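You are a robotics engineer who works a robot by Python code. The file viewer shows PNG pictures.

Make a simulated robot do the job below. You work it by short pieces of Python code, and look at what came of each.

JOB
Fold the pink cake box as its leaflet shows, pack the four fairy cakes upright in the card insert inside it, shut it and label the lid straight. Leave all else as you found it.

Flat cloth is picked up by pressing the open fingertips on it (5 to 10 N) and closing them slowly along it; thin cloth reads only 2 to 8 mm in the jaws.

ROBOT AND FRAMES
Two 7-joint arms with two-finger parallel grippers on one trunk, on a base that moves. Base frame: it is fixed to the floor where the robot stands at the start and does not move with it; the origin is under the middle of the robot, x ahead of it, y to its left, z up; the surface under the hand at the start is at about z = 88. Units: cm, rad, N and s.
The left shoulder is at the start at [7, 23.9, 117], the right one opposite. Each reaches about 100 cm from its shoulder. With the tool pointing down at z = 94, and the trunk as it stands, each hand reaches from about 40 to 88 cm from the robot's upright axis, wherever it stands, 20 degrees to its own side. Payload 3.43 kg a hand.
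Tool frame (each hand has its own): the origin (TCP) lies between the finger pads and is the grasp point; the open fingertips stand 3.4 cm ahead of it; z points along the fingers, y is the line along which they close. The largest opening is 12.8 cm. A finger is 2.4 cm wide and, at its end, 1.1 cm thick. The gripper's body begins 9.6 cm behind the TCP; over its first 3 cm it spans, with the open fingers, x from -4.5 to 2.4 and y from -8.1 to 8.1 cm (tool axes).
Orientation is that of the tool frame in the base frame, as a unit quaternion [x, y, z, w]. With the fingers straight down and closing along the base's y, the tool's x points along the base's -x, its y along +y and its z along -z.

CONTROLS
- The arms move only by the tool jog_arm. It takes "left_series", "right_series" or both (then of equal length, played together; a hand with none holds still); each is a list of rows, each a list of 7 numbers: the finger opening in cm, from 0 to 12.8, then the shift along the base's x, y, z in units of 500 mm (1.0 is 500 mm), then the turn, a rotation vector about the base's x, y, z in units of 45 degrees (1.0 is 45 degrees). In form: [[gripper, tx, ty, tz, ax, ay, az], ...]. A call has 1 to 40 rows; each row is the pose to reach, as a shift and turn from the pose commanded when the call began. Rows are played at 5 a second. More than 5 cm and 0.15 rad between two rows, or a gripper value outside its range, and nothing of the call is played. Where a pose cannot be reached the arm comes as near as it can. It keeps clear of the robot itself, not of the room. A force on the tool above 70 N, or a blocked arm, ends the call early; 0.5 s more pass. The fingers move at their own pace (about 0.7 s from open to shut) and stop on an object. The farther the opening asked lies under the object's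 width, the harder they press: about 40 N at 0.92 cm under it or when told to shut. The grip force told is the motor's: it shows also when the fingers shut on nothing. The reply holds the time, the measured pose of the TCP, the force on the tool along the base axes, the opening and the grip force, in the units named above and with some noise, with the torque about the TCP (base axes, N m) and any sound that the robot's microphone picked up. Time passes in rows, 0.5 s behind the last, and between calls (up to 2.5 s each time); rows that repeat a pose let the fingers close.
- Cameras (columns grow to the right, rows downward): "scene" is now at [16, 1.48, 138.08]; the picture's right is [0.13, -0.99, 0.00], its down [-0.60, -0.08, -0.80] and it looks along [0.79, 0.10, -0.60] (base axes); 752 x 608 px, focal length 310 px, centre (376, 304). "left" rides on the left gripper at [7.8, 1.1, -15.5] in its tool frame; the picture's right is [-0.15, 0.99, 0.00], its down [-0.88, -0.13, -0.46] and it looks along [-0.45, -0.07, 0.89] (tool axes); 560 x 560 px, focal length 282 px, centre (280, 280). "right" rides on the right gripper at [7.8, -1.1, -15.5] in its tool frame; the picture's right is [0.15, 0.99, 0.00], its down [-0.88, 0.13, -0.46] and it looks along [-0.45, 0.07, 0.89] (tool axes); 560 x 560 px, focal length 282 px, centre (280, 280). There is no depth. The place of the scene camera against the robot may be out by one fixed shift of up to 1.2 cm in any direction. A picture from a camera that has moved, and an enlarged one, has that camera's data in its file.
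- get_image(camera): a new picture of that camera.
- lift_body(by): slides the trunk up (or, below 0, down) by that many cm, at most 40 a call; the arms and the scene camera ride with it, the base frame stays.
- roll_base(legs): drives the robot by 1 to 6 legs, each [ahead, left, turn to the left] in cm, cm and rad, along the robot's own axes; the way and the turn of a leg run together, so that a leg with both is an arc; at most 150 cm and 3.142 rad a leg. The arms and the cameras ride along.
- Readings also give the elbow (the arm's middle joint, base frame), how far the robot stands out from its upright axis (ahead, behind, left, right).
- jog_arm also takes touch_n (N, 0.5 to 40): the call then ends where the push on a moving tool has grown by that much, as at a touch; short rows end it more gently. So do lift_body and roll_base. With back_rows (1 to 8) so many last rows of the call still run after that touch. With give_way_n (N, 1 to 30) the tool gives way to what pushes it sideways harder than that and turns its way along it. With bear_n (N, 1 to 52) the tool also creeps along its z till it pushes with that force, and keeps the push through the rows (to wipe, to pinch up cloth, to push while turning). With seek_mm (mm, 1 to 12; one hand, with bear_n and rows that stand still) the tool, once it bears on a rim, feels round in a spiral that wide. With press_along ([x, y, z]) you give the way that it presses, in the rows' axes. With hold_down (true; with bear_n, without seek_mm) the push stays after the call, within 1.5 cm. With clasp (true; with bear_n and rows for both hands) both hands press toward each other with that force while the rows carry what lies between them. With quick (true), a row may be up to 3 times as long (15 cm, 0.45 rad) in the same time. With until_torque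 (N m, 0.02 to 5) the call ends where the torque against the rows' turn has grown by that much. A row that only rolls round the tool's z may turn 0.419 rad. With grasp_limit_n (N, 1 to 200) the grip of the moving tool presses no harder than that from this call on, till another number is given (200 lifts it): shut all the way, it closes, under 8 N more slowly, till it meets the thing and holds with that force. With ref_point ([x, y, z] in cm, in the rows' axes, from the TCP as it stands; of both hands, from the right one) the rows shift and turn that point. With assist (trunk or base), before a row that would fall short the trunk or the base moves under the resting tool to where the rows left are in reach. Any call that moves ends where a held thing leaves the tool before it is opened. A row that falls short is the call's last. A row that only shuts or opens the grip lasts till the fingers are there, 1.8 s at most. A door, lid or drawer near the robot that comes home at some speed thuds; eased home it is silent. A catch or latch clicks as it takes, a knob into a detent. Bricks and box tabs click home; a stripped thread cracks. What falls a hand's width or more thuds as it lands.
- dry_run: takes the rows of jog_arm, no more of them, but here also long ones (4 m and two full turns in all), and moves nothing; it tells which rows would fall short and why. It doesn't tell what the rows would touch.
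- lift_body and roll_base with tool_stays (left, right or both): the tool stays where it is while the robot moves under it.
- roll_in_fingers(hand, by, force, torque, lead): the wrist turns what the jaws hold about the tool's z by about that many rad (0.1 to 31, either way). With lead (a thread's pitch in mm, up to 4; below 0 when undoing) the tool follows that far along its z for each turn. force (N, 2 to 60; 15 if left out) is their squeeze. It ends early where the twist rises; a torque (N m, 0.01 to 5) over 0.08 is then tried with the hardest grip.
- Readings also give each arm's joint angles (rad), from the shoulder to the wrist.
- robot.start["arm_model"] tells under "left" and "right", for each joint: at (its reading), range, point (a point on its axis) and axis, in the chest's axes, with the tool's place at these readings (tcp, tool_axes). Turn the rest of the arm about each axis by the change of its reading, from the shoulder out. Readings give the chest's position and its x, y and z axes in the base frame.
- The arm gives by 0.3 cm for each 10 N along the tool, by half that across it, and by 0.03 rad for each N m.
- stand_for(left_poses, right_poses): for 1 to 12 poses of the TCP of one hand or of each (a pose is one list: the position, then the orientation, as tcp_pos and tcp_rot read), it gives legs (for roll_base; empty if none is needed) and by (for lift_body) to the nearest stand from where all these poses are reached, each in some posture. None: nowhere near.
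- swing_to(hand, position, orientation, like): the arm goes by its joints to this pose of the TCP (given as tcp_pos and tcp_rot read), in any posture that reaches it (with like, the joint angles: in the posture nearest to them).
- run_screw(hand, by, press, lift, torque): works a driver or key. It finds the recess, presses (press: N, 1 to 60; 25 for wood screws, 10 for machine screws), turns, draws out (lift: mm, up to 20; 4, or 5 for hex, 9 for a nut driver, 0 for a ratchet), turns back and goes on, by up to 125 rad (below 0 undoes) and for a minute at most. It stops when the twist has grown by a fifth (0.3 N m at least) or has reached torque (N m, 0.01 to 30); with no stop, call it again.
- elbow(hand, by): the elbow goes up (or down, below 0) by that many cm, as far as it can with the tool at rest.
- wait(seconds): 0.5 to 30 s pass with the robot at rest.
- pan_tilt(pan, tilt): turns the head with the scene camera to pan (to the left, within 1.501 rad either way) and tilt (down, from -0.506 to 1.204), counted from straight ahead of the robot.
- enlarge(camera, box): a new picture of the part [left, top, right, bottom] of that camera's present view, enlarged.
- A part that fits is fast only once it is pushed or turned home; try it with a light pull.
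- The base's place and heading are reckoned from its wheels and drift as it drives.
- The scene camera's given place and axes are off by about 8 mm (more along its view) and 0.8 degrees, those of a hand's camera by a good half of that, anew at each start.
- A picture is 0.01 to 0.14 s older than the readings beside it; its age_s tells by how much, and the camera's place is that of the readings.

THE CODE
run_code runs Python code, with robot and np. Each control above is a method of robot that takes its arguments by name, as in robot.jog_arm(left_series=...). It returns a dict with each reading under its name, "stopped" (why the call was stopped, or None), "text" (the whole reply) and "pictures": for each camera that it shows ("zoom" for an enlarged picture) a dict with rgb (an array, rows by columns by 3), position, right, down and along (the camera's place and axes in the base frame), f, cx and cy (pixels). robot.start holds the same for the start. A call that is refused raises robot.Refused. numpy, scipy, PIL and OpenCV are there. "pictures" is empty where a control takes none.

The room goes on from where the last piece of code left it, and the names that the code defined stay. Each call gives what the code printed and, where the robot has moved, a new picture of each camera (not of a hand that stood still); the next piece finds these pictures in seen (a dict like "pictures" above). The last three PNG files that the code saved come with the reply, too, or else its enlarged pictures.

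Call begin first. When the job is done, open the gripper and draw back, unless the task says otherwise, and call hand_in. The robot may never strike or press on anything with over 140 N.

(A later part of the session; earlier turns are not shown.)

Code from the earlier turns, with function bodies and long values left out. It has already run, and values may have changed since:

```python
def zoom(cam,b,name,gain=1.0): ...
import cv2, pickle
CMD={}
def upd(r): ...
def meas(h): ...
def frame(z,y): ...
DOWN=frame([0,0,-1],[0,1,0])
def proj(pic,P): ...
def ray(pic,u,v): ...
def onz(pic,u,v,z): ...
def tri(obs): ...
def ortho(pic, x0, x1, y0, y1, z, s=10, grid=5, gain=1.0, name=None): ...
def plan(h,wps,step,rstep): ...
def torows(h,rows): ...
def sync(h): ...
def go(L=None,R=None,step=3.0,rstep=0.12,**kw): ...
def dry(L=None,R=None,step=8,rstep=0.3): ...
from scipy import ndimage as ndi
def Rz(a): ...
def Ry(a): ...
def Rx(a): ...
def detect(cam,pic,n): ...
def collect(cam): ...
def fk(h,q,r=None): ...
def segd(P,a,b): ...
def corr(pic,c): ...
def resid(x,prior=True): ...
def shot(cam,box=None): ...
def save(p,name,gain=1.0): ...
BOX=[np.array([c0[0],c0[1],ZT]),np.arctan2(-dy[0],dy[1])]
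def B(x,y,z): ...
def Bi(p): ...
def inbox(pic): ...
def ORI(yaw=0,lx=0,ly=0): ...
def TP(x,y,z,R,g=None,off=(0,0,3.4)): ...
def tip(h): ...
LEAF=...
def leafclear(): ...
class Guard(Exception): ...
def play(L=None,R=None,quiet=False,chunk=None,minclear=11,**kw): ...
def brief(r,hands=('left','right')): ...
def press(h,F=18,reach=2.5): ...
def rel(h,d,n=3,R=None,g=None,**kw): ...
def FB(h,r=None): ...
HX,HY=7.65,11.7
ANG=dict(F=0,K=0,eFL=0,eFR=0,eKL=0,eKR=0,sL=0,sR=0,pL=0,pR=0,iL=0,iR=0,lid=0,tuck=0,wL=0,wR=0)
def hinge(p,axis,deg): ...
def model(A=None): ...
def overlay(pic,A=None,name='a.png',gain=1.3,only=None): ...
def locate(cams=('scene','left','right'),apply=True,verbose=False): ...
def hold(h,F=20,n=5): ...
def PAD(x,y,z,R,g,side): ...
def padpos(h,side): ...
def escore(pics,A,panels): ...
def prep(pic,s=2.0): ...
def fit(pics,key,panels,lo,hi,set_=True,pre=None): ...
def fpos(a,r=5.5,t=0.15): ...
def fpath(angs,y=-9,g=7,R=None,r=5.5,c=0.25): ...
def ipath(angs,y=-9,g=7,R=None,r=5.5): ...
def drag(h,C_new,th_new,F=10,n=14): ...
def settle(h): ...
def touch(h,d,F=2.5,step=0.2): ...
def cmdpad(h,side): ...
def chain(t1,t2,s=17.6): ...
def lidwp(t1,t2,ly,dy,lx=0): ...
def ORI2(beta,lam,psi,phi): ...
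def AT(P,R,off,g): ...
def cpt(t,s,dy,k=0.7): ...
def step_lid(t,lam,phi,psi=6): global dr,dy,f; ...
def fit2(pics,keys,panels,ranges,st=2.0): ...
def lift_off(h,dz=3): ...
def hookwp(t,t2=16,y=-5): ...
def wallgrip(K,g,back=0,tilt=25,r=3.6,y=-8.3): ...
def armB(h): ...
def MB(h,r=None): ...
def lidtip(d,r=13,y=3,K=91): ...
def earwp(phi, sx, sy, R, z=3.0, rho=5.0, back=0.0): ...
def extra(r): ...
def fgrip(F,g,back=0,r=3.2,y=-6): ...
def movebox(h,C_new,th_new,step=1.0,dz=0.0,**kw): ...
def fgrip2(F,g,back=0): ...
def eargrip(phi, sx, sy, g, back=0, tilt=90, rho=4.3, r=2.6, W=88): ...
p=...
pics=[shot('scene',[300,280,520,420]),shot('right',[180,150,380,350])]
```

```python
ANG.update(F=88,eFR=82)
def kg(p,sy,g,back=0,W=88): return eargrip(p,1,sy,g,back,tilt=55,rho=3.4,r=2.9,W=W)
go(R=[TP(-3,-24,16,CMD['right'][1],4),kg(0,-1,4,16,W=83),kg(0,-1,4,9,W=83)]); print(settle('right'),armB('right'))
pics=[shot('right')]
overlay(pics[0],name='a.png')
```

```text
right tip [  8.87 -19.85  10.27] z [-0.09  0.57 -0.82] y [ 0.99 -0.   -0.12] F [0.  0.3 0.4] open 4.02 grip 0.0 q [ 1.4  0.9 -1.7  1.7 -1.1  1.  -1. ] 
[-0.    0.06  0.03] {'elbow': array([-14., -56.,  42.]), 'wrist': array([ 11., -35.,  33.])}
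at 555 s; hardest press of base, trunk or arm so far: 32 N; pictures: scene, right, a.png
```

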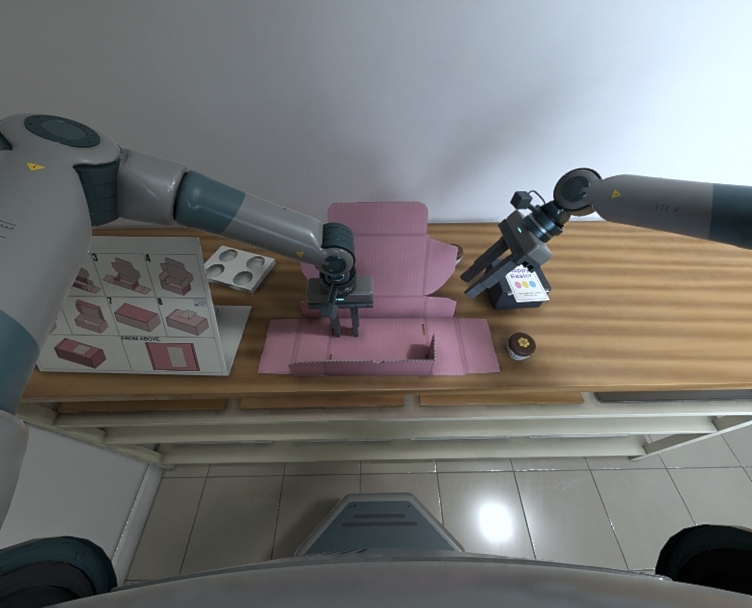

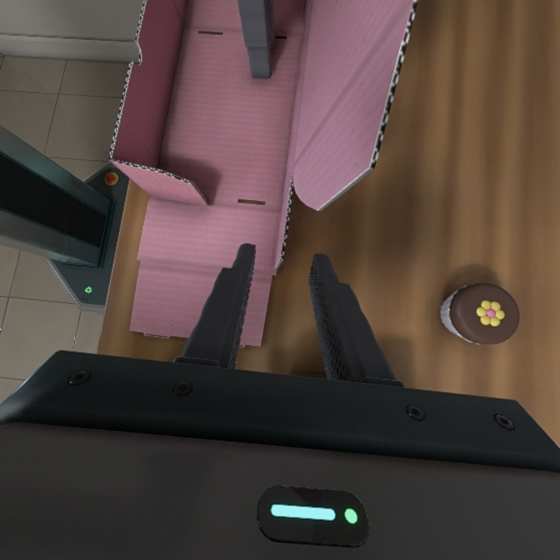

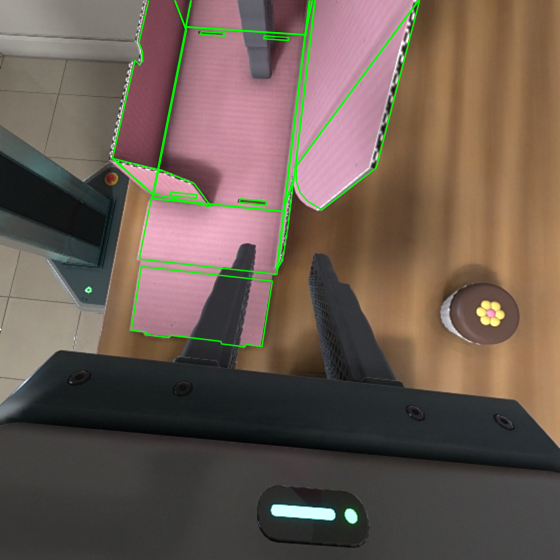

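```python
go(R=[kg(0,-1,4,0,W=83)],step=1,touch_n=5,quiet=True)
go(R=[kg(0,-1,0,0,W=83)]*6,grasp_limit_n=25)
for p in (0,20,40,60,80,95,109):
    r=go(R=[kg(p,-1,0)]*2,rstep=0.1,quiet=True,touch_n=10); print(p,FB('right'),MB('right'))
    if r['stopped']: break
print(armB('right'))
if not r['stopped']:
    upd(robot.wait(seconds=8))
    save(shot('scene',[280,230,520,420]),'c.png',1.3)
    go(R=[kg(97,-1,0),kg(84,-1,0)],rstep=0.08,quiet=True,touch_n=10)
    go(R=[kg(84,-1,1.2),kg(84,-1,3),kg(84,-1,3)],quiet=True)
    go(R=[kg(84,-1,3,9)],quiet=True,touch_n=6)
    locate()
    pics=[shot('scene',[300,280,520,420]),shot('right',[180,100,380,300])]
    fit2(pics,['K','eKR'],['eKL','eKR'],[(80,94),(64,100)],st=1.5)
    overlay(pics[1],name='a.png'); overlay(pics[0],name='b.png')
```

```text
right tip [  7.98 -14.62   2.92] z [-0.1   0.58 -0.81] y [ 0.99 -0.   -0.12] F [ 1.7 -0.4 -0.1] open 0.24 grip 24.7 q [ 1.3  0.8 -1.8  1.6 -1.2  0.9 -1. ] 
0 [ 0.5 -0.8  0.5] [-0.11 -0.01 -0.03]
20 [ 1.6 -0.3 -0.4] [-0.08 -0.02 -0.04]
40 [ 1.  -1.8 -1.5] [-0.1   0.02 -0.03]
60 [-0.3 -1.8 -0.6] [-0.1   0.04 -0.04]
80 [-0.1 -3.2 -1.4] [-0.09  0.01 -0.17]
95 [ 0.4 -3.1 -0.9] [-0.07 -0.   -0.17]
109 [ 1.2 -3.  -2. ] [-0.14 -0.06 -0.11]
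{'elbow': array([ -7., -39.,  28.]), 'wrist': array([-10.,  -5.,  26.])}
shift [-0.59 -0.25] turn deg 2.56 n 2 err 0.07
['K', 'eKR'] [(7.1, (89.0, 86.5)), (6.9, (89.0, 91.0)), (6.9, (87.5, 86.5)), (6.9, (89.0, 92.5))]
at 587 s; hardest press of base, trunk or arm so far: 32 N; pictures: scene, right, c.png, a.png, b.png
```

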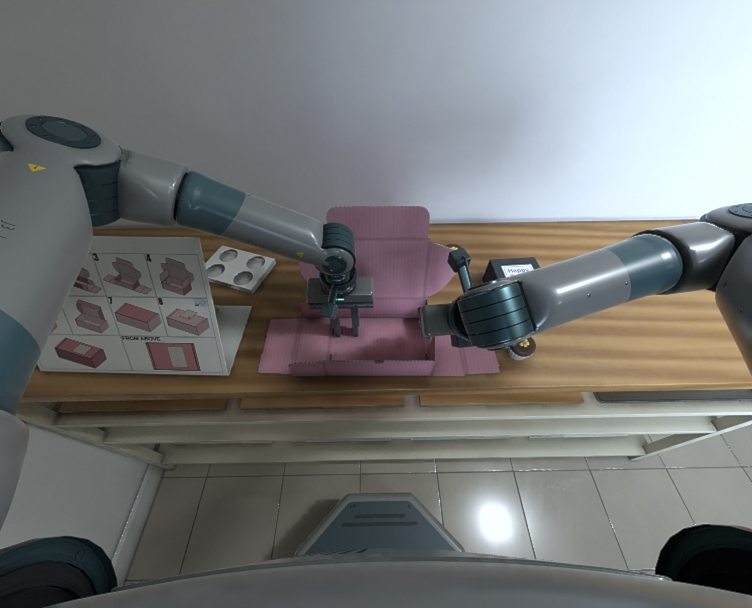

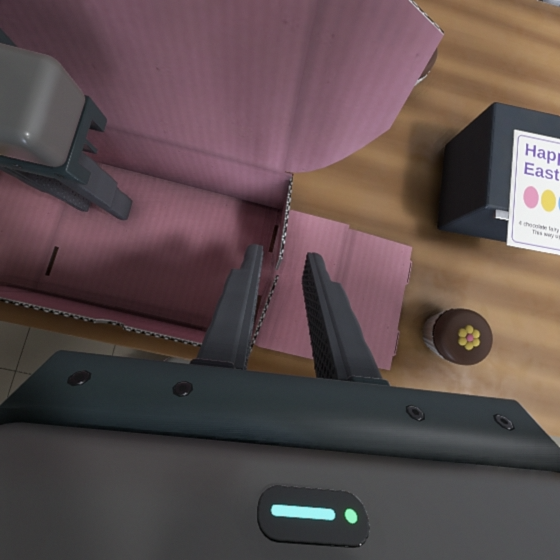

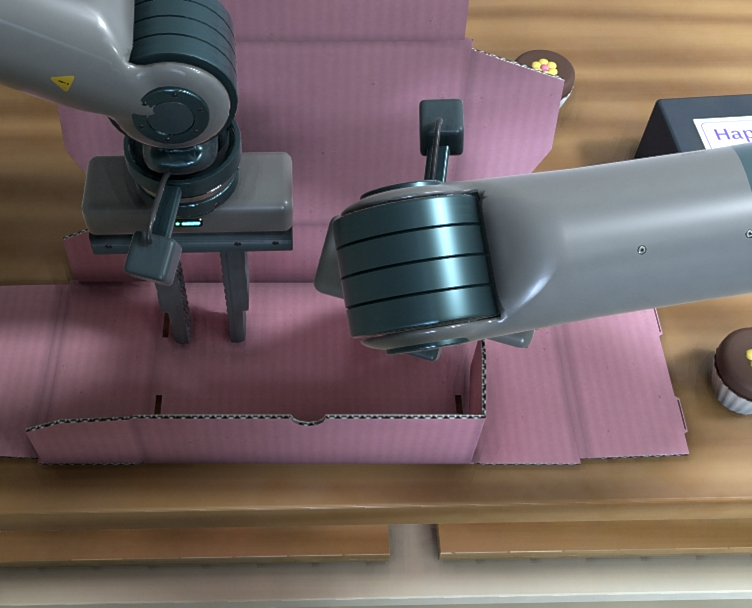

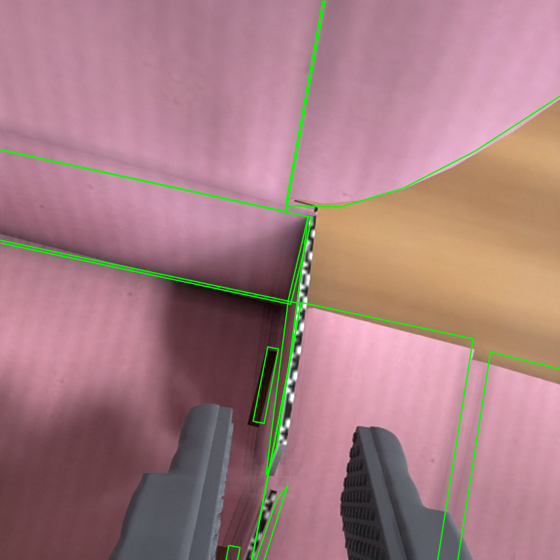

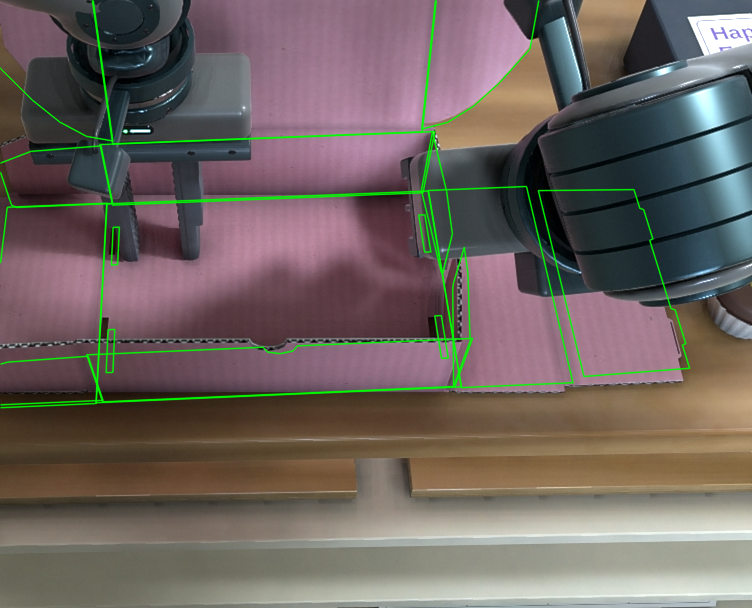

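```python
BOX[1]-=np.radians(2.56); BOX[0]=B(0.59,0.25,0)
ANG.update(K=85,eKR=84,eFR=84,F=88)
def edgepts(A,panels,dens=3):
    M=model(A); X=[];D=[]
    for k in panels:
        P=M[k]
        if k.startswith('slot'): P=np.r_[P,P[:1]]
        for a,b in zip(P[:-1],P[1:]):
            L=np.linalg.norm(b-a); n=max(1,int(L*dens)); X.append(a+(b-a)*((np.arange(n)+.5)/n)[:,None]); D.append(np.tile((b-a)/L,(n,1)))
    return np.concatenate(X),np.concatenate(D)
def refine(pics,keys,panels,pose=True,scales=(0.3,0.15,0.07),verbose=True):
    x=np.r_[0,0,0,[ANG[k] for k in keys]].astype(float)
    Q=[inbox(p) for p in pics]
    for s in scales:
        Gs=[]
        for p,q in zip(pics,Q):
            px=q['f']/np.linalg.norm(q['position']); a=np.log(p['rgb'].astype(np.float32)[...,2]+8)-0.6*np.log(p['rgb'].astype(np.float32)[...,1]+8)
            sg=max(1.0,s*px); Gs.append((ndi.gaussian_filter(a,sg,order=(0,1))*sg,ndi.gaussian_filter(a,sg,order=(1,0))*sg))
        def sc(x):
            X,D=edgepts(dict(zip(keys,x[3:])),panels); R=Rz(np.radians(x[2])); X=R.apply(X)+[x[0],x[1],0]; D=R.apply(D); t=0
            for q,G in zip(Q,Gs):
                uv=proj(q,X)-.5; d=proj(q,X+0.05*D)-.5-uv; d/=np.linalg.norm(d,axis=1)[:,None]+1e-9
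                gx=ndi.map_coordinates(G[0],[uv[:,1],uv[:,0]],order=1); gy=ndi.map_coordinates(G[1],[uv[:,1],uv[:,0]],order=1)
                t+=np.minimum(np.abs(-gx*d[:,1]+gy*d[:,0]),0.2).sum()
            return t
        st=np.r_[s,s,s*3,[s*8]*len(keys)]*0.6; cur=sc(x)
        for it in range(12):
            moved=False
            for i in range(0 if pose else 3,len(x)):
                for sg in (1,-1):
                    y=x.copy(); y[i]+=sg*st[i]; v=sc(y)
                    if v>cur: x,cur,moved=y,v,True; break
            if not moved: break
    BOX[0]=B(x[0],x[1],0); BOX[1]+=np.radians(x[2]); ANG.update({k:float(round(v,1)) for k,v in zip(keys,x[3:])})
    if verbose: print('refine',x[:3].round(2),{k:ANG[k] for k in keys})
SLOTS=['slot-1-1','slot-11','slot1-1','slot11']
go(R=[kg(84,-1,3,14),TP(-4,-18,20,ORI(-90),4)],quiet=True)
lift_off('left',4); go(L=[TP(1,9,14,ORI(0),3),TP(-3,14,24,ORI(0),3)],quiet=True)
locate()
pics=[shot('scene',[250,180,520,410]),shot('right'),shot('left')]
refine(pics,['K','F','lid','eKR','eFR'],SLOTS+['iL','iR','F','eFL','eKL','eKR','eFR','wL','wR','tuck'])
overlay(pics[1],name='a.png'); overlay(pics[0],name='b.png')
```

```text
| right hand out of reach, approached as far as the arm can: row 1 (row 1: joint 4 at its end (1 is at the shoulder); short by 0.9 cm and 0.0 rad)
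  ! right off by 10.22 cm 1.555 rad
right tip [ -1.28 -12.07  12.13] z [ 0.54  0.06 -0.84] y [ 0.11 -0.99 -0.  ] F [-0.5 -0.7  0.4] open 3.01 grip 0.0 q [ 1.3  0.6 -1.8  2.5 -2.5  1.7  1.8] 
Traceback (most recent call last):
  File "code60", line 38, in <module>
    go(R=[kg(84,-1,3,14),TP(-4,-18,20,ORI(-90),4)],quiet=True)
    ~~^^^^^^^^^^^^^^^^^^^^^^^^^^^^^^^^^^^^^^^^^^^^^^^^^^^^^^^^
  File "code6", line 65, in go
    return play(plan('left',L,step,rstep) if L else None, plan('right',R,step,rstep) if R else None,**kw)
  File "code16", line 46, in play
    if bad: brief(r,list(seq)); raise Guard('fell short')
                                ^^^^^^^^^^^^^^^^^^^^^^^^^
Guard: fell short
at 588 s; hardest press of base, trunk or arm so far: 32 N; pictures: scene, right
```

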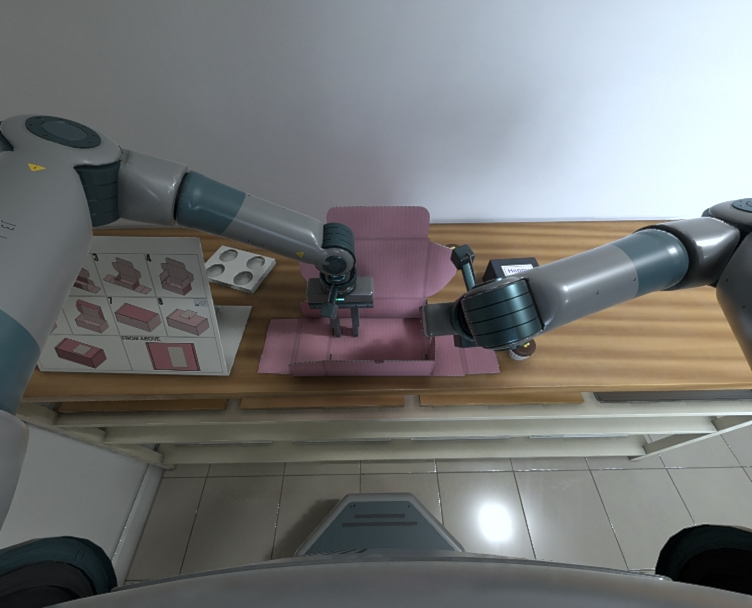

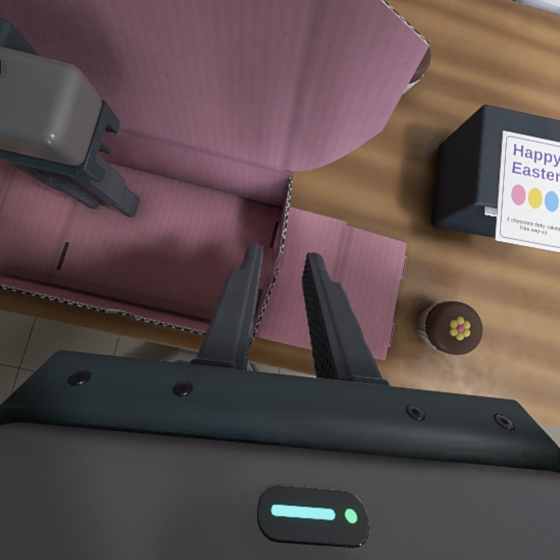

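```python
settle('right')
go(R=[TP(-3,-16,15,ORI(-160,-15),4),TP(-5,-20,20,ORI(-90),4)],quiet=True)
lift_off('left',4); go(L=[TP(1,9,14,ORI(0),3),TP(-3,12,24,ORI(0),3)],quiet=True)
r=upd(robot.roll_base(legs=[[-4,0,0]])); print(extra(r),r['robot x, y, heading']); settle('left'); settle('right')
locate()
pics=[shot('scene',[250,180,520,410]),shot('right'),shot('left')]
refine(pics,['K','F','lid','eKR','eFR'],SLOTS+['iL','iR','F','eFL','eKL','eKR','eFR','wL','wR','tuck'])
overlay(pics[1],name='a.png'); overlay(pics[0],name='b.png')
```

```text
[] [-3.22, -19.22, 0.094]
shift [-0.16  0.13] turn deg 0.11 n 5 err 0.1
refine [-0.04  0.   -0.14] {'K': 85.7, 'F': 89.8, 'lid': -9.3, 'eKR': 84.3, 'eFR': 82.9}
at 603 s; hardest press of base, trunk or arm so far: 32 N; pictures: scene, right, left, a.png, b.png
```

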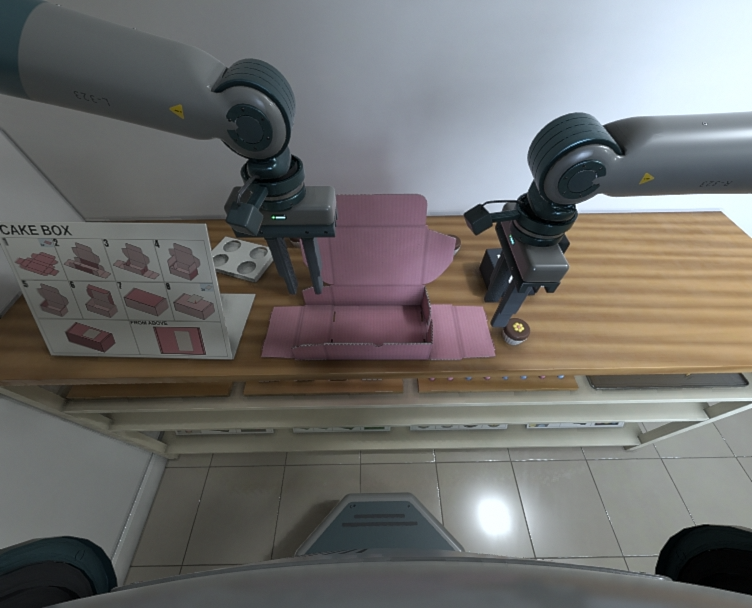

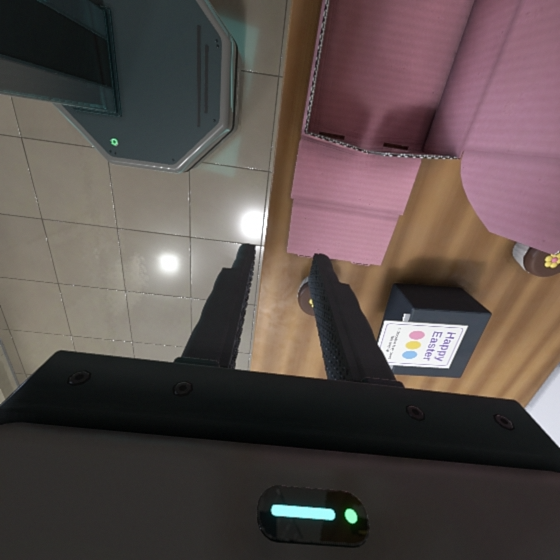

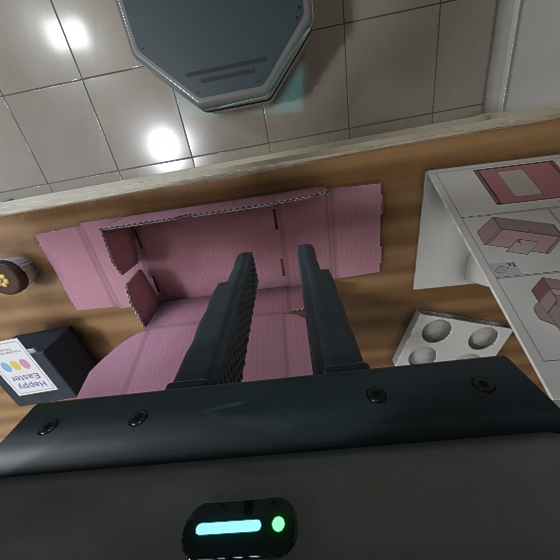

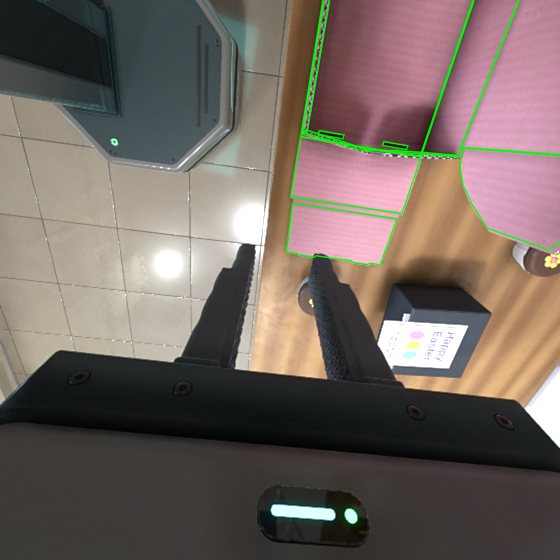

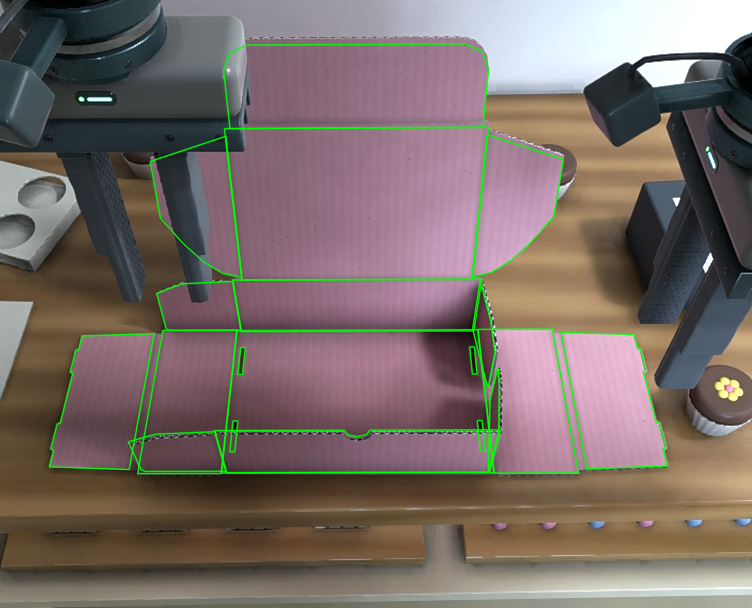

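```python
WORK0=[BOX[0].copy(),BOX[1]]; print(WORK0)
def grabfront(h='right',y=-5.5,F=None):
    F=F or ANG['F']
    go(R=[fgrip(F,4,10,y=y),fgrip(F,4,6,y=y)],quiet=True); settle('right')
    go(R=[fgrip(F,4,0,y=y)],step=1,touch_n=6,quiet=True)
    return go(R=[fgrip(F,0,0,y=y)]*6,grasp_limit_n=25)
def release(h,g=3,up=8):
    k='L' if h=='left' else 'R'
    go(**{k:[(None,None,1.2),(None,None,g),(None,None,g)]},quiet=True)
    p,R,_=CMD[h]; go(**{k:[(p-R.apply([0,0,up]),)]},quiet=True)
go(L=TP(-8,16,28,ORI(0),3),quiet=True)
grabfront(F=89)
movebox('right',B(1.5,0.5,0),BOX[1]+np.radians(35))
release('right',3,7)
go(R=[TP(-3,-12,16,ORI(-10),3)],quiet=True)
locate()
pics=[shot('scene',[250,180,520,410]),shot('right'),shot('left')]
refine(pics,['K','F','lid','eKR','eFR'],SLOTS+['iL','iR','F','eFL','eKL','eKR','eFR','wL','wR','tuck'])
overlay(pics[0],name='b.png')
dry(L=[eargrip(0,-1,1,3,12),eargrip(0,-1,1,3)]+[eargrip(p,-1,1,3) for p in (30,60,90,110)])
dry(L=[kg(0,1,4,12),kg(0,1,4)]+[kg(p,1,0) for p in (30,60,90,110)])
```

```text
[array([ 51.07541121, -14.30752619,  88.03      ]), np.float64(0.07745349730463677)]
right tip [-7.66 -5.41  3.42] z [ 0.02 -0.   -1.  ] y [ 1.   -0.    0.02] F [ 0.1 -1.3  2.4] open 0.27 grip 24.7 q [ 1.4  0.4 -1.8  2.1 -1.9  1.4  0.2] 
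right tip [-7.81 -5.37  3.41] z [ 0.01 -0.   -1.  ] y [ 1.   -0.    0.01] F [ 0.2  0.5 -0.8] open 0.27 grip 24.6 q [ 1.5  0.5 -1.9  1.9 -1.8  1.3 -0.7] 
shift [-0.03  0.04] turn deg 0.36 n 5 err 0.12
refine [ 0.    0.04 -0.41] {'K': 80.7, 'F': 88.4, 'lid': -9.9, 'eKR': 84.3, 'eFR': 82.9}
every row is in reach
every row is in reach
at 624 s; hardest press of base, trunk or arm so far: 32 N; pictures: scene, right, left, b.png
```

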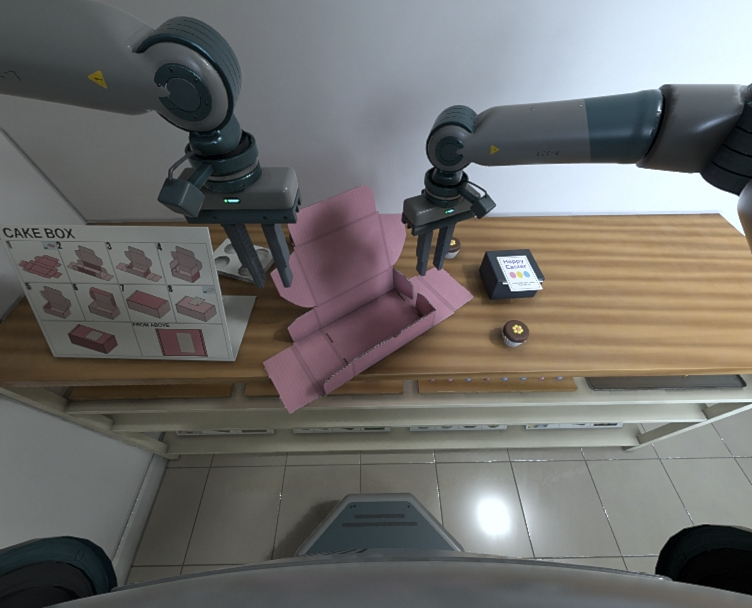

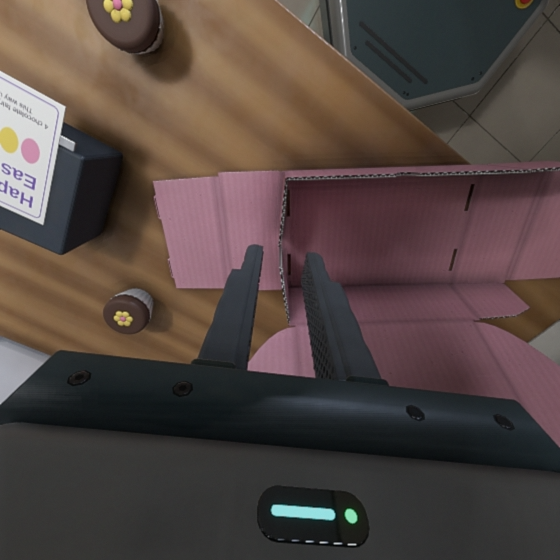

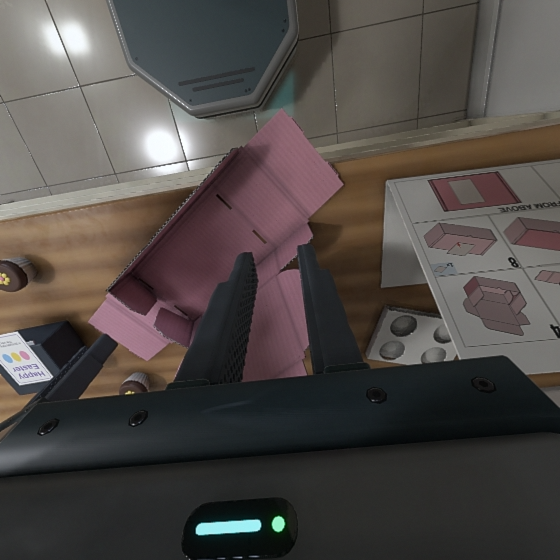

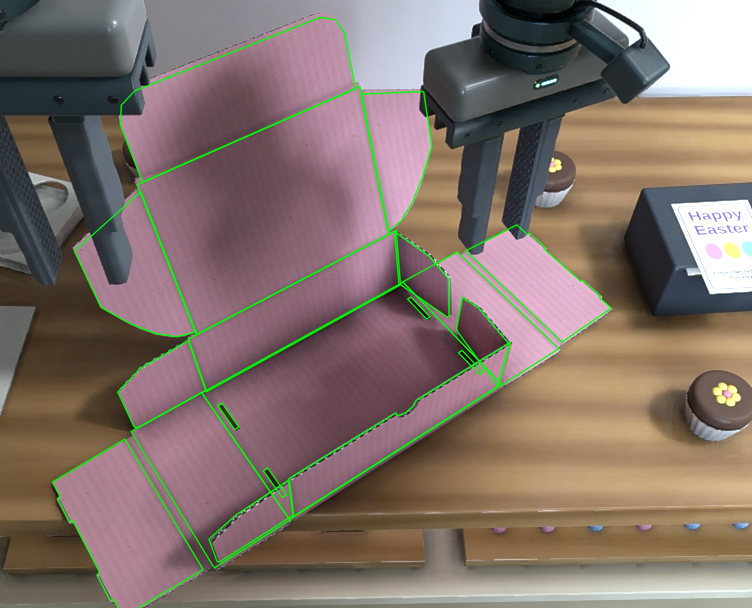

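```python
go(R=[TP(2,-7,12,ORI(0),3),TP(2,-7,1.3,ORI(0),3)],quiet=True); touch('right',[0,0,-2]); hold('right',10)
go(L=[eargrip(0,-1,1,3.5,20),eargrip(0,-1,1,3.5,5.5)]); print(settle('left'),armB('left'))
overlay(shot('left'),name='a.png')
```

```text
| stopped in row 8 (right hand): touch
[]
right tip [ 2.09 -7.07  0.3 ] z [ 0. -0. -1.] y [ 0.  1. -0.] F [-0.9 -2.7  9.9] open 2.98 grip 0.1 q [ 1.4  0.3 -1.9  1.5 -1.7  1.2 -2.5] 
left tip [-8.15 15.64  8.28] z [ 0.03  0.   -1.  ] y [-1.   -0.   -0.03] F [0.1 0.  0. ] open 3.39 grip 0.1 q [ 1.8  0.3 -2.2  2.3 -1.8  1.   1. ] leaf [31.2, 28.4, 27.8]
[-0.22 -0.07  0.04] {'elbow': array([13., 33., 54.]), 'wrist': array([-9., 16., 35.])}
at 639 s; hardest press of base, trunk or arm so far: 32 N; pictures: scene, right, left, a.png
```

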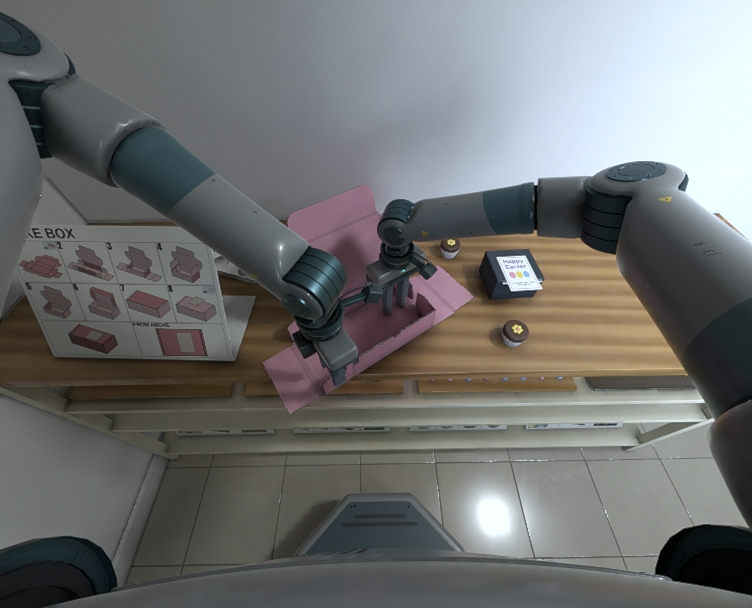

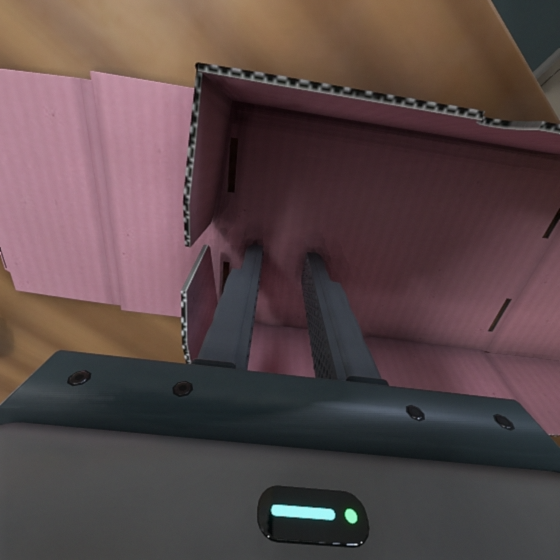

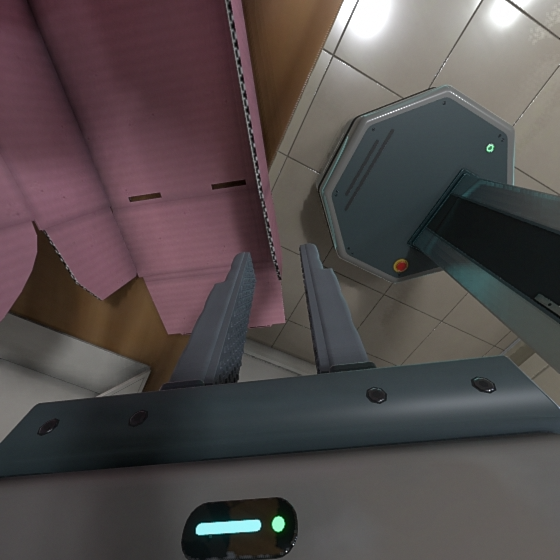

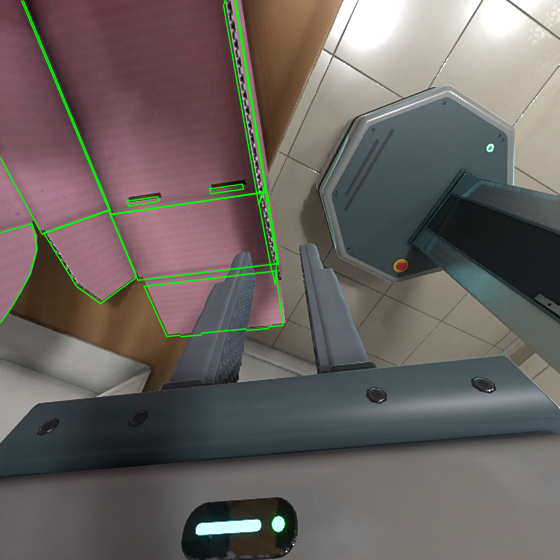

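```python
BOX[0]=B(0,-0.15,0)
go(L=[eargrip(0,-1,1,3.5,0)],step=1,touch_n=5,quiet=True)
go(L=[eargrip(0,-1,1,0)]*6,grasp_limit_n=25)
for p in (20,40,60,80,95,109):
    r=go(L=[eargrip(p,-1,1,0)]*2,rstep=0.1,quiet=True,touch_n=10); print(p,FB('left'),MB('left'),leafclear())
    if r['stopped']: break
if not r['stopped']:
    upd(robot.wait(seconds=8))
    go(L=[eargrip(97,-1,1,0),eargrip(85,-1,1,0)],rstep=0.08,quiet=True,touch_n=10)
    release('left',3.5,8)
    ANG['eFL']=84
    pics=[shot('scene',[250,230,470,420]),shot('left')]
    refine(pics,['F','eFL'],SLOTS+['iL','iR','F','eFL','eKL'])
    overlay(pics[1],name='a.png')
```

```text
left tip [-7.55 15.56  2.63] z [ 0.03  0.   -1.  ] y [-1.    0.01 -0.03] F [-0.5  0.  -0.3] open 0.22 grip 24.9 q [ 1.7  0.3 -2.2  2.2 -2.   1.1  1. ] leaf [25.3, 23.4, 26.3]
20 [-1.3  2.5  0.6] [0.02 0.04 0.  ] [25.8, 23.2, 25.5]
40 [-1.7  3.2 -0.9] [ 0.01  0.09 -0.04] [25.8, 22.9, 25.0]
60 [-1.5  3.  -1.6] [-0.02  0.03 -0.06] [25.9, 22.5, 25.0]
80 [-1.9  3.8 -0.8] [-0.11  0.09 -0.1 ] [26.5, 22.9, 25.7]
95 [-1.9  2.4 -1.5] [ 0.02  0.06 -0.05] [26.7, 23.1, 26.4]
109 [-1.1  4.2 -2. ] [-0.06  0.01 -0.08] [25.8, 22.9, 27.4]
refine [ 0.04  0.13 -0.27] {'F': 86.2, 'eFL': 83.2}
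at 666 s; hardest press of base, trunk or arm so far: 32 N; pictures: scene, left, a.png
```

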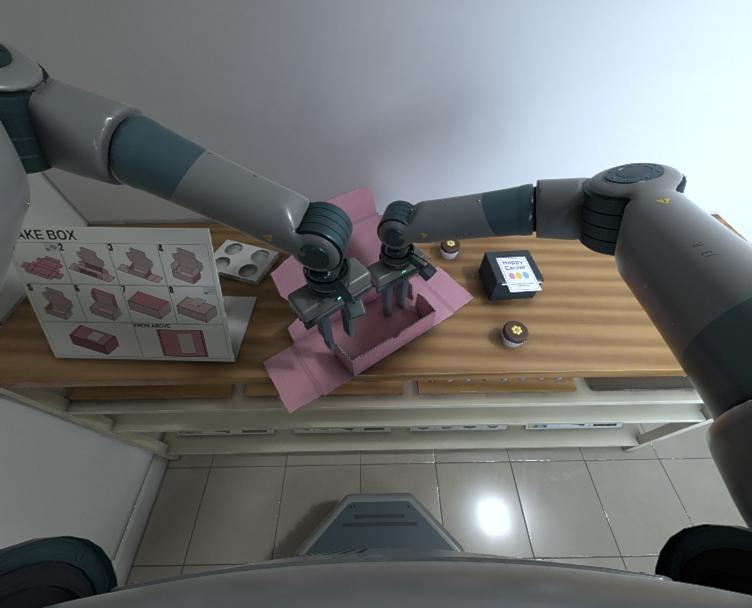

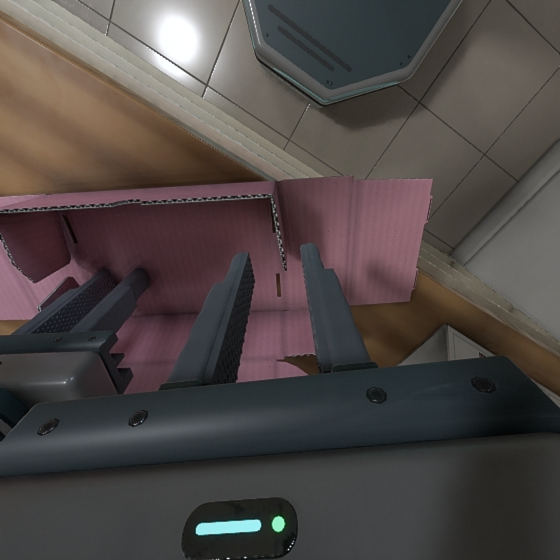

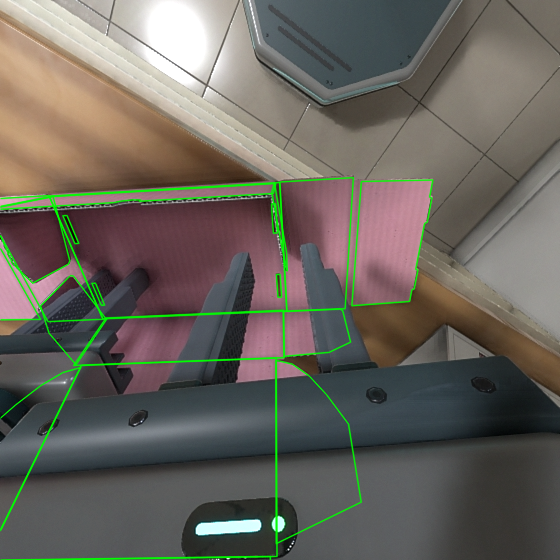

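```python
def hand_spheres(h,p,R,g):
    s=1 if h=='left' else -1; L=[]
    for y in (-5.2,-2.6,0,2.6,5.2):
        for z in (-11.3,-14): L.append(([0,y,z],2.9))
    for sg in (-1,1):
        for z in np.arange(-10,3,2.0): L.append(([0,sg*(g/2+0.8),z],1.5))
    L+=[([-2.6,0,-13.5],2.6),([7.8,s*1.1,-16.5],3.0),([4.5,s*.5,-17.5],1.5),([0,0,-18],4.2),([0,0,-23.6],5.8)]
    return np.array([p+R.apply(c) for c,_ in L]),np.array([r for _,r in L])
from scipy.spatial import cKDTree
def pathclear(wps,h='left',cloud=None):
    T=cKDTree(LEAF if cloud is None else cloud); out=[]
    for p,R,g in plan(h,wps,2,0.1):
        C,r=hand_spheres(h,p,R,g); out.append((T.query(C)[0]-r).min())
    return round(min(out),1)
ANG['F']=90
path=[TP(-3,17,16,ORI(0),4),TP(1,21,16,ORI(90,0,15),4),kg(0,1,4,14,W=82),kg(0,1,4,9,W=82)]
print(pathclear(path),pathclear(path+[kg(0,1,4,0,W=82)]+[kg(p,1,0) for p in (30,60,90,110)]))
dry(L=path)
go(L=path); print(settle('left'),armB('left'))
pics=[shot('scene',[250,180,520,410]),shot('left')]
refine(pics[1:],['K','lid'],SLOTS+['iL','eKL','wL','tuck'])
overlay(pics[1],name='a.png')
```

```text
2.4 1.0
every row is in reach
left tip [ 9.86 22.69 14.21] z [-0.11 -0.57 -0.81] y [-0.99  0.    0.13] F [ 0.1 -0.1 -0.4] open 4.05 grip 0.0 q [ 1.7  1.2 -2.   2.2 -1.6  0.7 -0.1] leaf [44.6, 20.2, 9.1]
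Traceback (most recent call last):
  File "code65", line 20, in <module>
    go(L=path); print(settle('left'),armB('left'))
    ~~^^^^^^^^
  File "code6", line 65, in go
    return play(plan('left',L,step,rstep) if L else None, plan('right',R,step,rstep) if R else None,**kw)
  File "code16", line 45, in play
    if c<minclear and c<c0-0.2: brief(r,list(seq)); raise Guard('left arm %.1f cm from leaflet, elbow %s'%(c,r['left_elbow']))
                                                    ^^^^^^^^^^^^^^^^^^^^^^^^^^^^^^^^^^^^^^^^^^^^^^^^^^^^^^^^^^^^^^^^^^^^^^^^^^
Guard: left arm 9.1 cm from leaflet, elbow [15.27, 46.08, 135.28]
at 675 s; hardest press of base, trunk or arm so far: 32 N; pictures: scene, left
```

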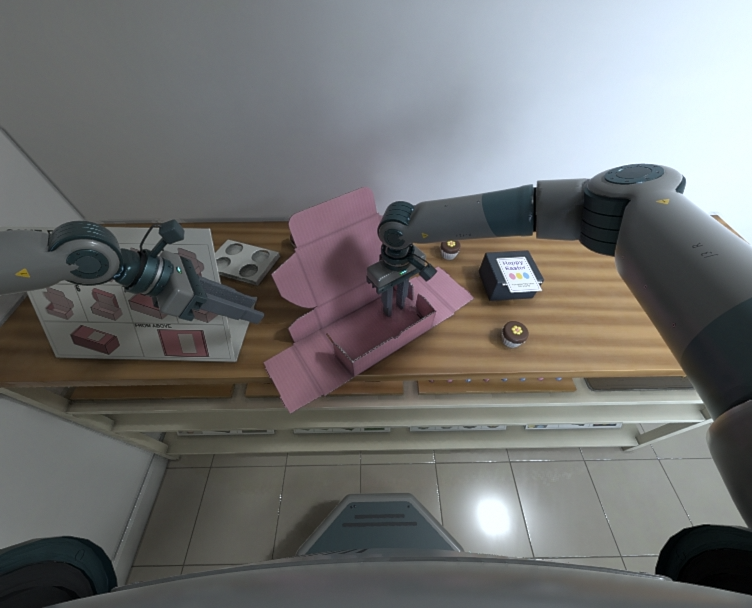

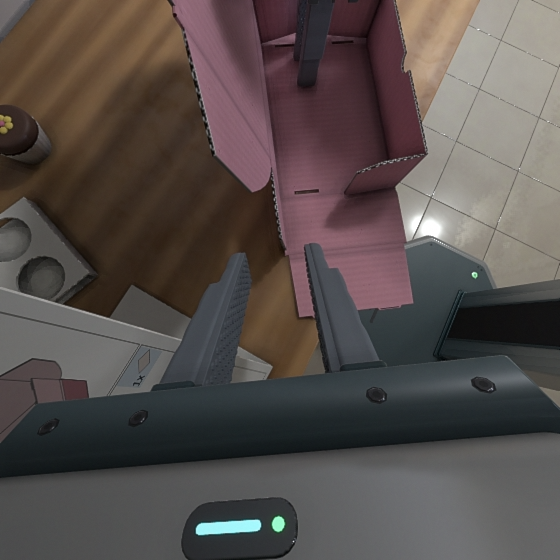

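```python
def cloud(panels,A=None,d=0.5):
    M=model(A); out=[]
    for k in panels:
        P=M[k]; c=P.mean(0)
        for a,b in zip(P,np.roll(P,-1,0)):
            n=max(2,int(np.linalg.norm(b-a)/d)); m=max(2,int(np.linalg.norm(c-(a+b)/2)/d))
            for t in np.linspace(0,1,m): out.append((a+(b-a)*np.linspace(0,1,n)[:,None])*(1-t)+c*t)
    X=np.concatenate(out); return BOX[0]+Rz(BOX[1]).apply(X)
pics=[shot('scene',[250,180,520,410]),shot('left')]
refine(pics,['K','lid','F','eFL'],SLOTS+['iL','eKL','wL','tuck','F','eFL'])
lidc=cloud(['lid','tuck','wL'])
def poseclear(wps,cl,h='left'):
    T=cKDTree(cl); out=[]
    for p,R,g in wps:
        C,r=hand_spheres(h,p,R,g); out.append(round(float((T.query(C)[0]-r).min()),1))
    return out
for tilt in (55,62,66,70):
  for W in (84,90,95):
    ps=[eargrip(0,1,1,4,b,tilt=tilt,rho=4.0,r=2.9,W=W) for b in (8,4,0)]+[eargrip(p,1,1,0,0,tilt=tilt,rho=4.0,r=2.9,W=88) for p in (0,30,60,90,109)]
    print(tilt,W,poseclear(ps,LEAF),poseclear(ps,lidc))
# where the leaflet's top corner is
sc=shot('scene',[180,205,240,265]); uv=proj(sc,[56,19.4,114.8]); im=sc['rgb'].copy(); cv2.circle(im,tuple(uv[0].astype(int)),6,(255,0,0),1); save(im,'a.png',1.4)
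```

```text
refine [0.04 0.   0.27] {'K': 80.0, 'lid': -9.6, 'F': 86.1, 'eFL': 86.8}
55 84 [2.9, 1.6, 1.6, 2.7, 8.6, 15.4, 19.9, 21.3] [3.4, 3.4, 3.4, 3.3, 4.4, 5.0, 5.0, 4.5]
55 90 [5.1, 3.5, 3.3, 2.7, 8.6, 15.4, 19.9, 21.3] [3.2, 3.1, 3.1, 3.3, 4.4, 5.0, 5.0, 4.5]
55 95 [6.9, 5.1, 4.7, 2.7, 8.6, 15.4, 19.9, 21.3] [3.3, 3.0, 3.0, 3.3, 4.4, 5.0, 5.0, 4.5]
62 84 [3.0, 2.4, 2.6, 3.7, 8.6, 14.7, 19.8, 21.2] [2.2, 2.2, 2.2, 2.5, 4.0, 4.9, 4.8, 4.3]
62 90 [5.4, 4.4, 4.3, 3.7, 8.6, 14.7, 19.8, 21.2] [2.0, 2.0, 2.0, 2.5, 4.0, 4.9, 4.8, 4.3]
62 95 [7.4, 6.1, 5.7, 3.7, 8.6, 14.7, 19.8, 21.2] [2.2, 2.1, 2.1, 2.5, 4.0, 4.9, 4.8, 4.3]
66 84 [3.2, 3.1, 3.3, 4.4, 8.7, 14.3, 19.7, 20.9] [1.6, 1.6, 1.5, 1.7, 3.8, 4.7, 4.7, 4.2]
66 90 [5.7, 5.0, 5.0, 4.4, 8.7, 14.3, 19.7, 20.9] [1.4, 1.4, 1.4, 1.7, 3.8, 4.7, 4.7, 4.2]
66 95 [7.8, 6.6, 6.4, 4.4, 8.7, 14.3, 19.7, 20.9] [1.6, 1.6, 1.6, 1.7, 3.8, 4.7, 4.7, 4.2]
70 84 [3.7, 3.6, 4.1, 5.1, 8.7, 13.9, 19.0, 19.6] [1.0, 1.0, 0.6, 0.8, 3.3, 4.5, 4.6, 4.1]
70 90 [6.2, 5.7, 5.7, 5.1, 8.7, 13.9, 19.0, 19.6] [0.7, 0.7, 0.6, 0.8, 3.3, 4.5, 4.6, 4.1]
70 95 [8.3, 7.3, 7.1, 5.1, 8.7, 13.9, 19.0, 19.6] [1.1, 1.1, 0.7, 0.8, 3.3, 4.5, 4.6, 4.1]
at 675 s; hardest press of base, trunk or arm so far: 32 N; pictures: a.png
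```

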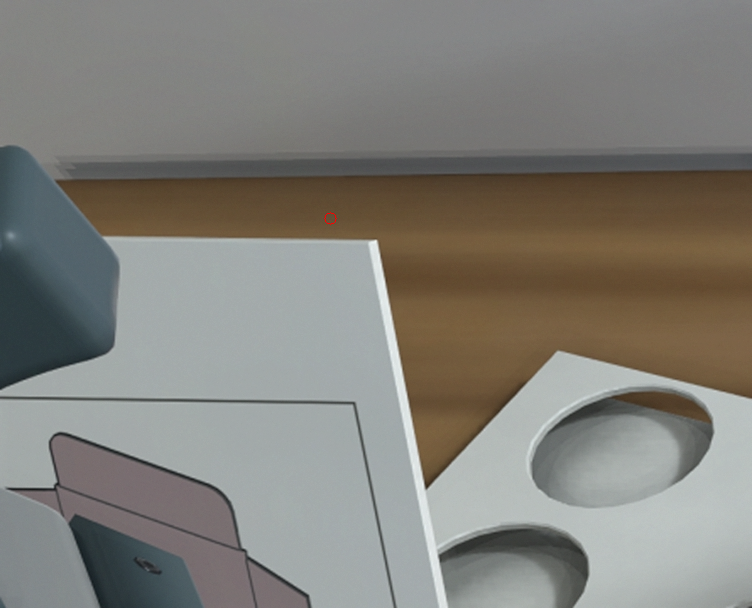

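```python
LEAF=np.array([np.array([41.0,18.0,88])*(1-a)+np.array([55.6,18.5,114.7])*a+np.array([-0.05,1,0])*b for a in np.linspace(0,1,30) for b in np.linspace(0,43,44)])
def kl(p,g,back=0,W=88): return eargrip(p,1,1,g,back,tilt=62,rho=4.0,r=2.9,W=W)
BOX[0]=B(0,-0.1,0)
print(pathclear([kl(0,4.2,9,W=90),kl(0,4.2,0,W=90)]))
go(L=[kl(0,4.2,8,W=90)],minclear=9); print(settle('left'))
go(L=[kl(0,4.2,0,W=90)],step=1,touch_n=5,minclear=9)
go(L=[kl(0,2,0,W=89)]+[kl(0,0,0,W=88)]*6,grasp_limit_n=25,minclear=9)
for p in (20,40,60,80,95,109):
    r=go(L=[kl(p,0)]*2,rstep=0.1,quiet=True,touch_n=10,minclear=9); print(p,FB('left'),MB('left'),leafclear())
    if r['stopped']: break
if not r['stopped']:
    upd(robot.wait(seconds=8))
    go(L=[kl(97,0),kl(84,0)],rstep=0.08,quiet=True,touch_n=10)
    release('left',3,7)
    ANG['eKL']=84
    save(shot('left'),'a.png',1.5)
```

```text
3.6
left tip [ 7.76 18.92 10.06] z [ 0.01 -0.47 -0.88] y [-1.   -0.   -0.01] F [-0.3 -0.4 -0.3] open 4.17 grip 0.1 q [ 1.6  1.  -2.   2.2 -2.   0.8  0.4] leaf [37.4, 19.2, 11.2]
[ 0.12 -0.04 -0.03]
left tip [ 7.79 15.4   3.03] z [ 0.   -0.48 -0.88] y [-1. -0.  0.] F [-0.  -1.1 -0.8] open 4.17 grip 0.0 q [ 1.5  0.9 -2.   2.1 -2.2  0.7  0.5] leaf [31.8, 14.6, 11.1]
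left tip [ 7.8  15.27  3.03] z [-0.03 -0.47 -0.88] y [-1.   -0.    0.04] F [-0.1 -0.4 -0.2] open 0.2 grip 20.2 q [ 1.5  0.9 -2.1  2.1 -2.1  0.6  0.4] leaf [31.9, 13.7, 10.6]
20 [1.3 0.8 0.1] [-0.08 -0.11  0.09] [29.9, 18.6, 13.9]
40 [ 1.2  1.6 -0.7] [ 0.04 -0.02  0.06] [26.2, 21.4, 16.9]
60 [ 0.7 -0.4  1.2] [ 0.02 -0.07 -0.05] [22.3, 21.0, 19.2]
80 [-1.3 -0.3  2.5] [ 0.04 -0.02 -0.08] [19.2, 18.8, 21.0]
95 [-0.3 -2.4  3.3] [ 0.08 -0.06 -0.16] [17.8, 17.5, 22.3]
109 [-1.1 -2.5  2.2] [ 0.08 -0.04 -0.18] [16.9, 16.6, 23.3]
at 712 s; hardest press of base, trunk or arm so far: 32 N; pictures: scene, left, a.png
```

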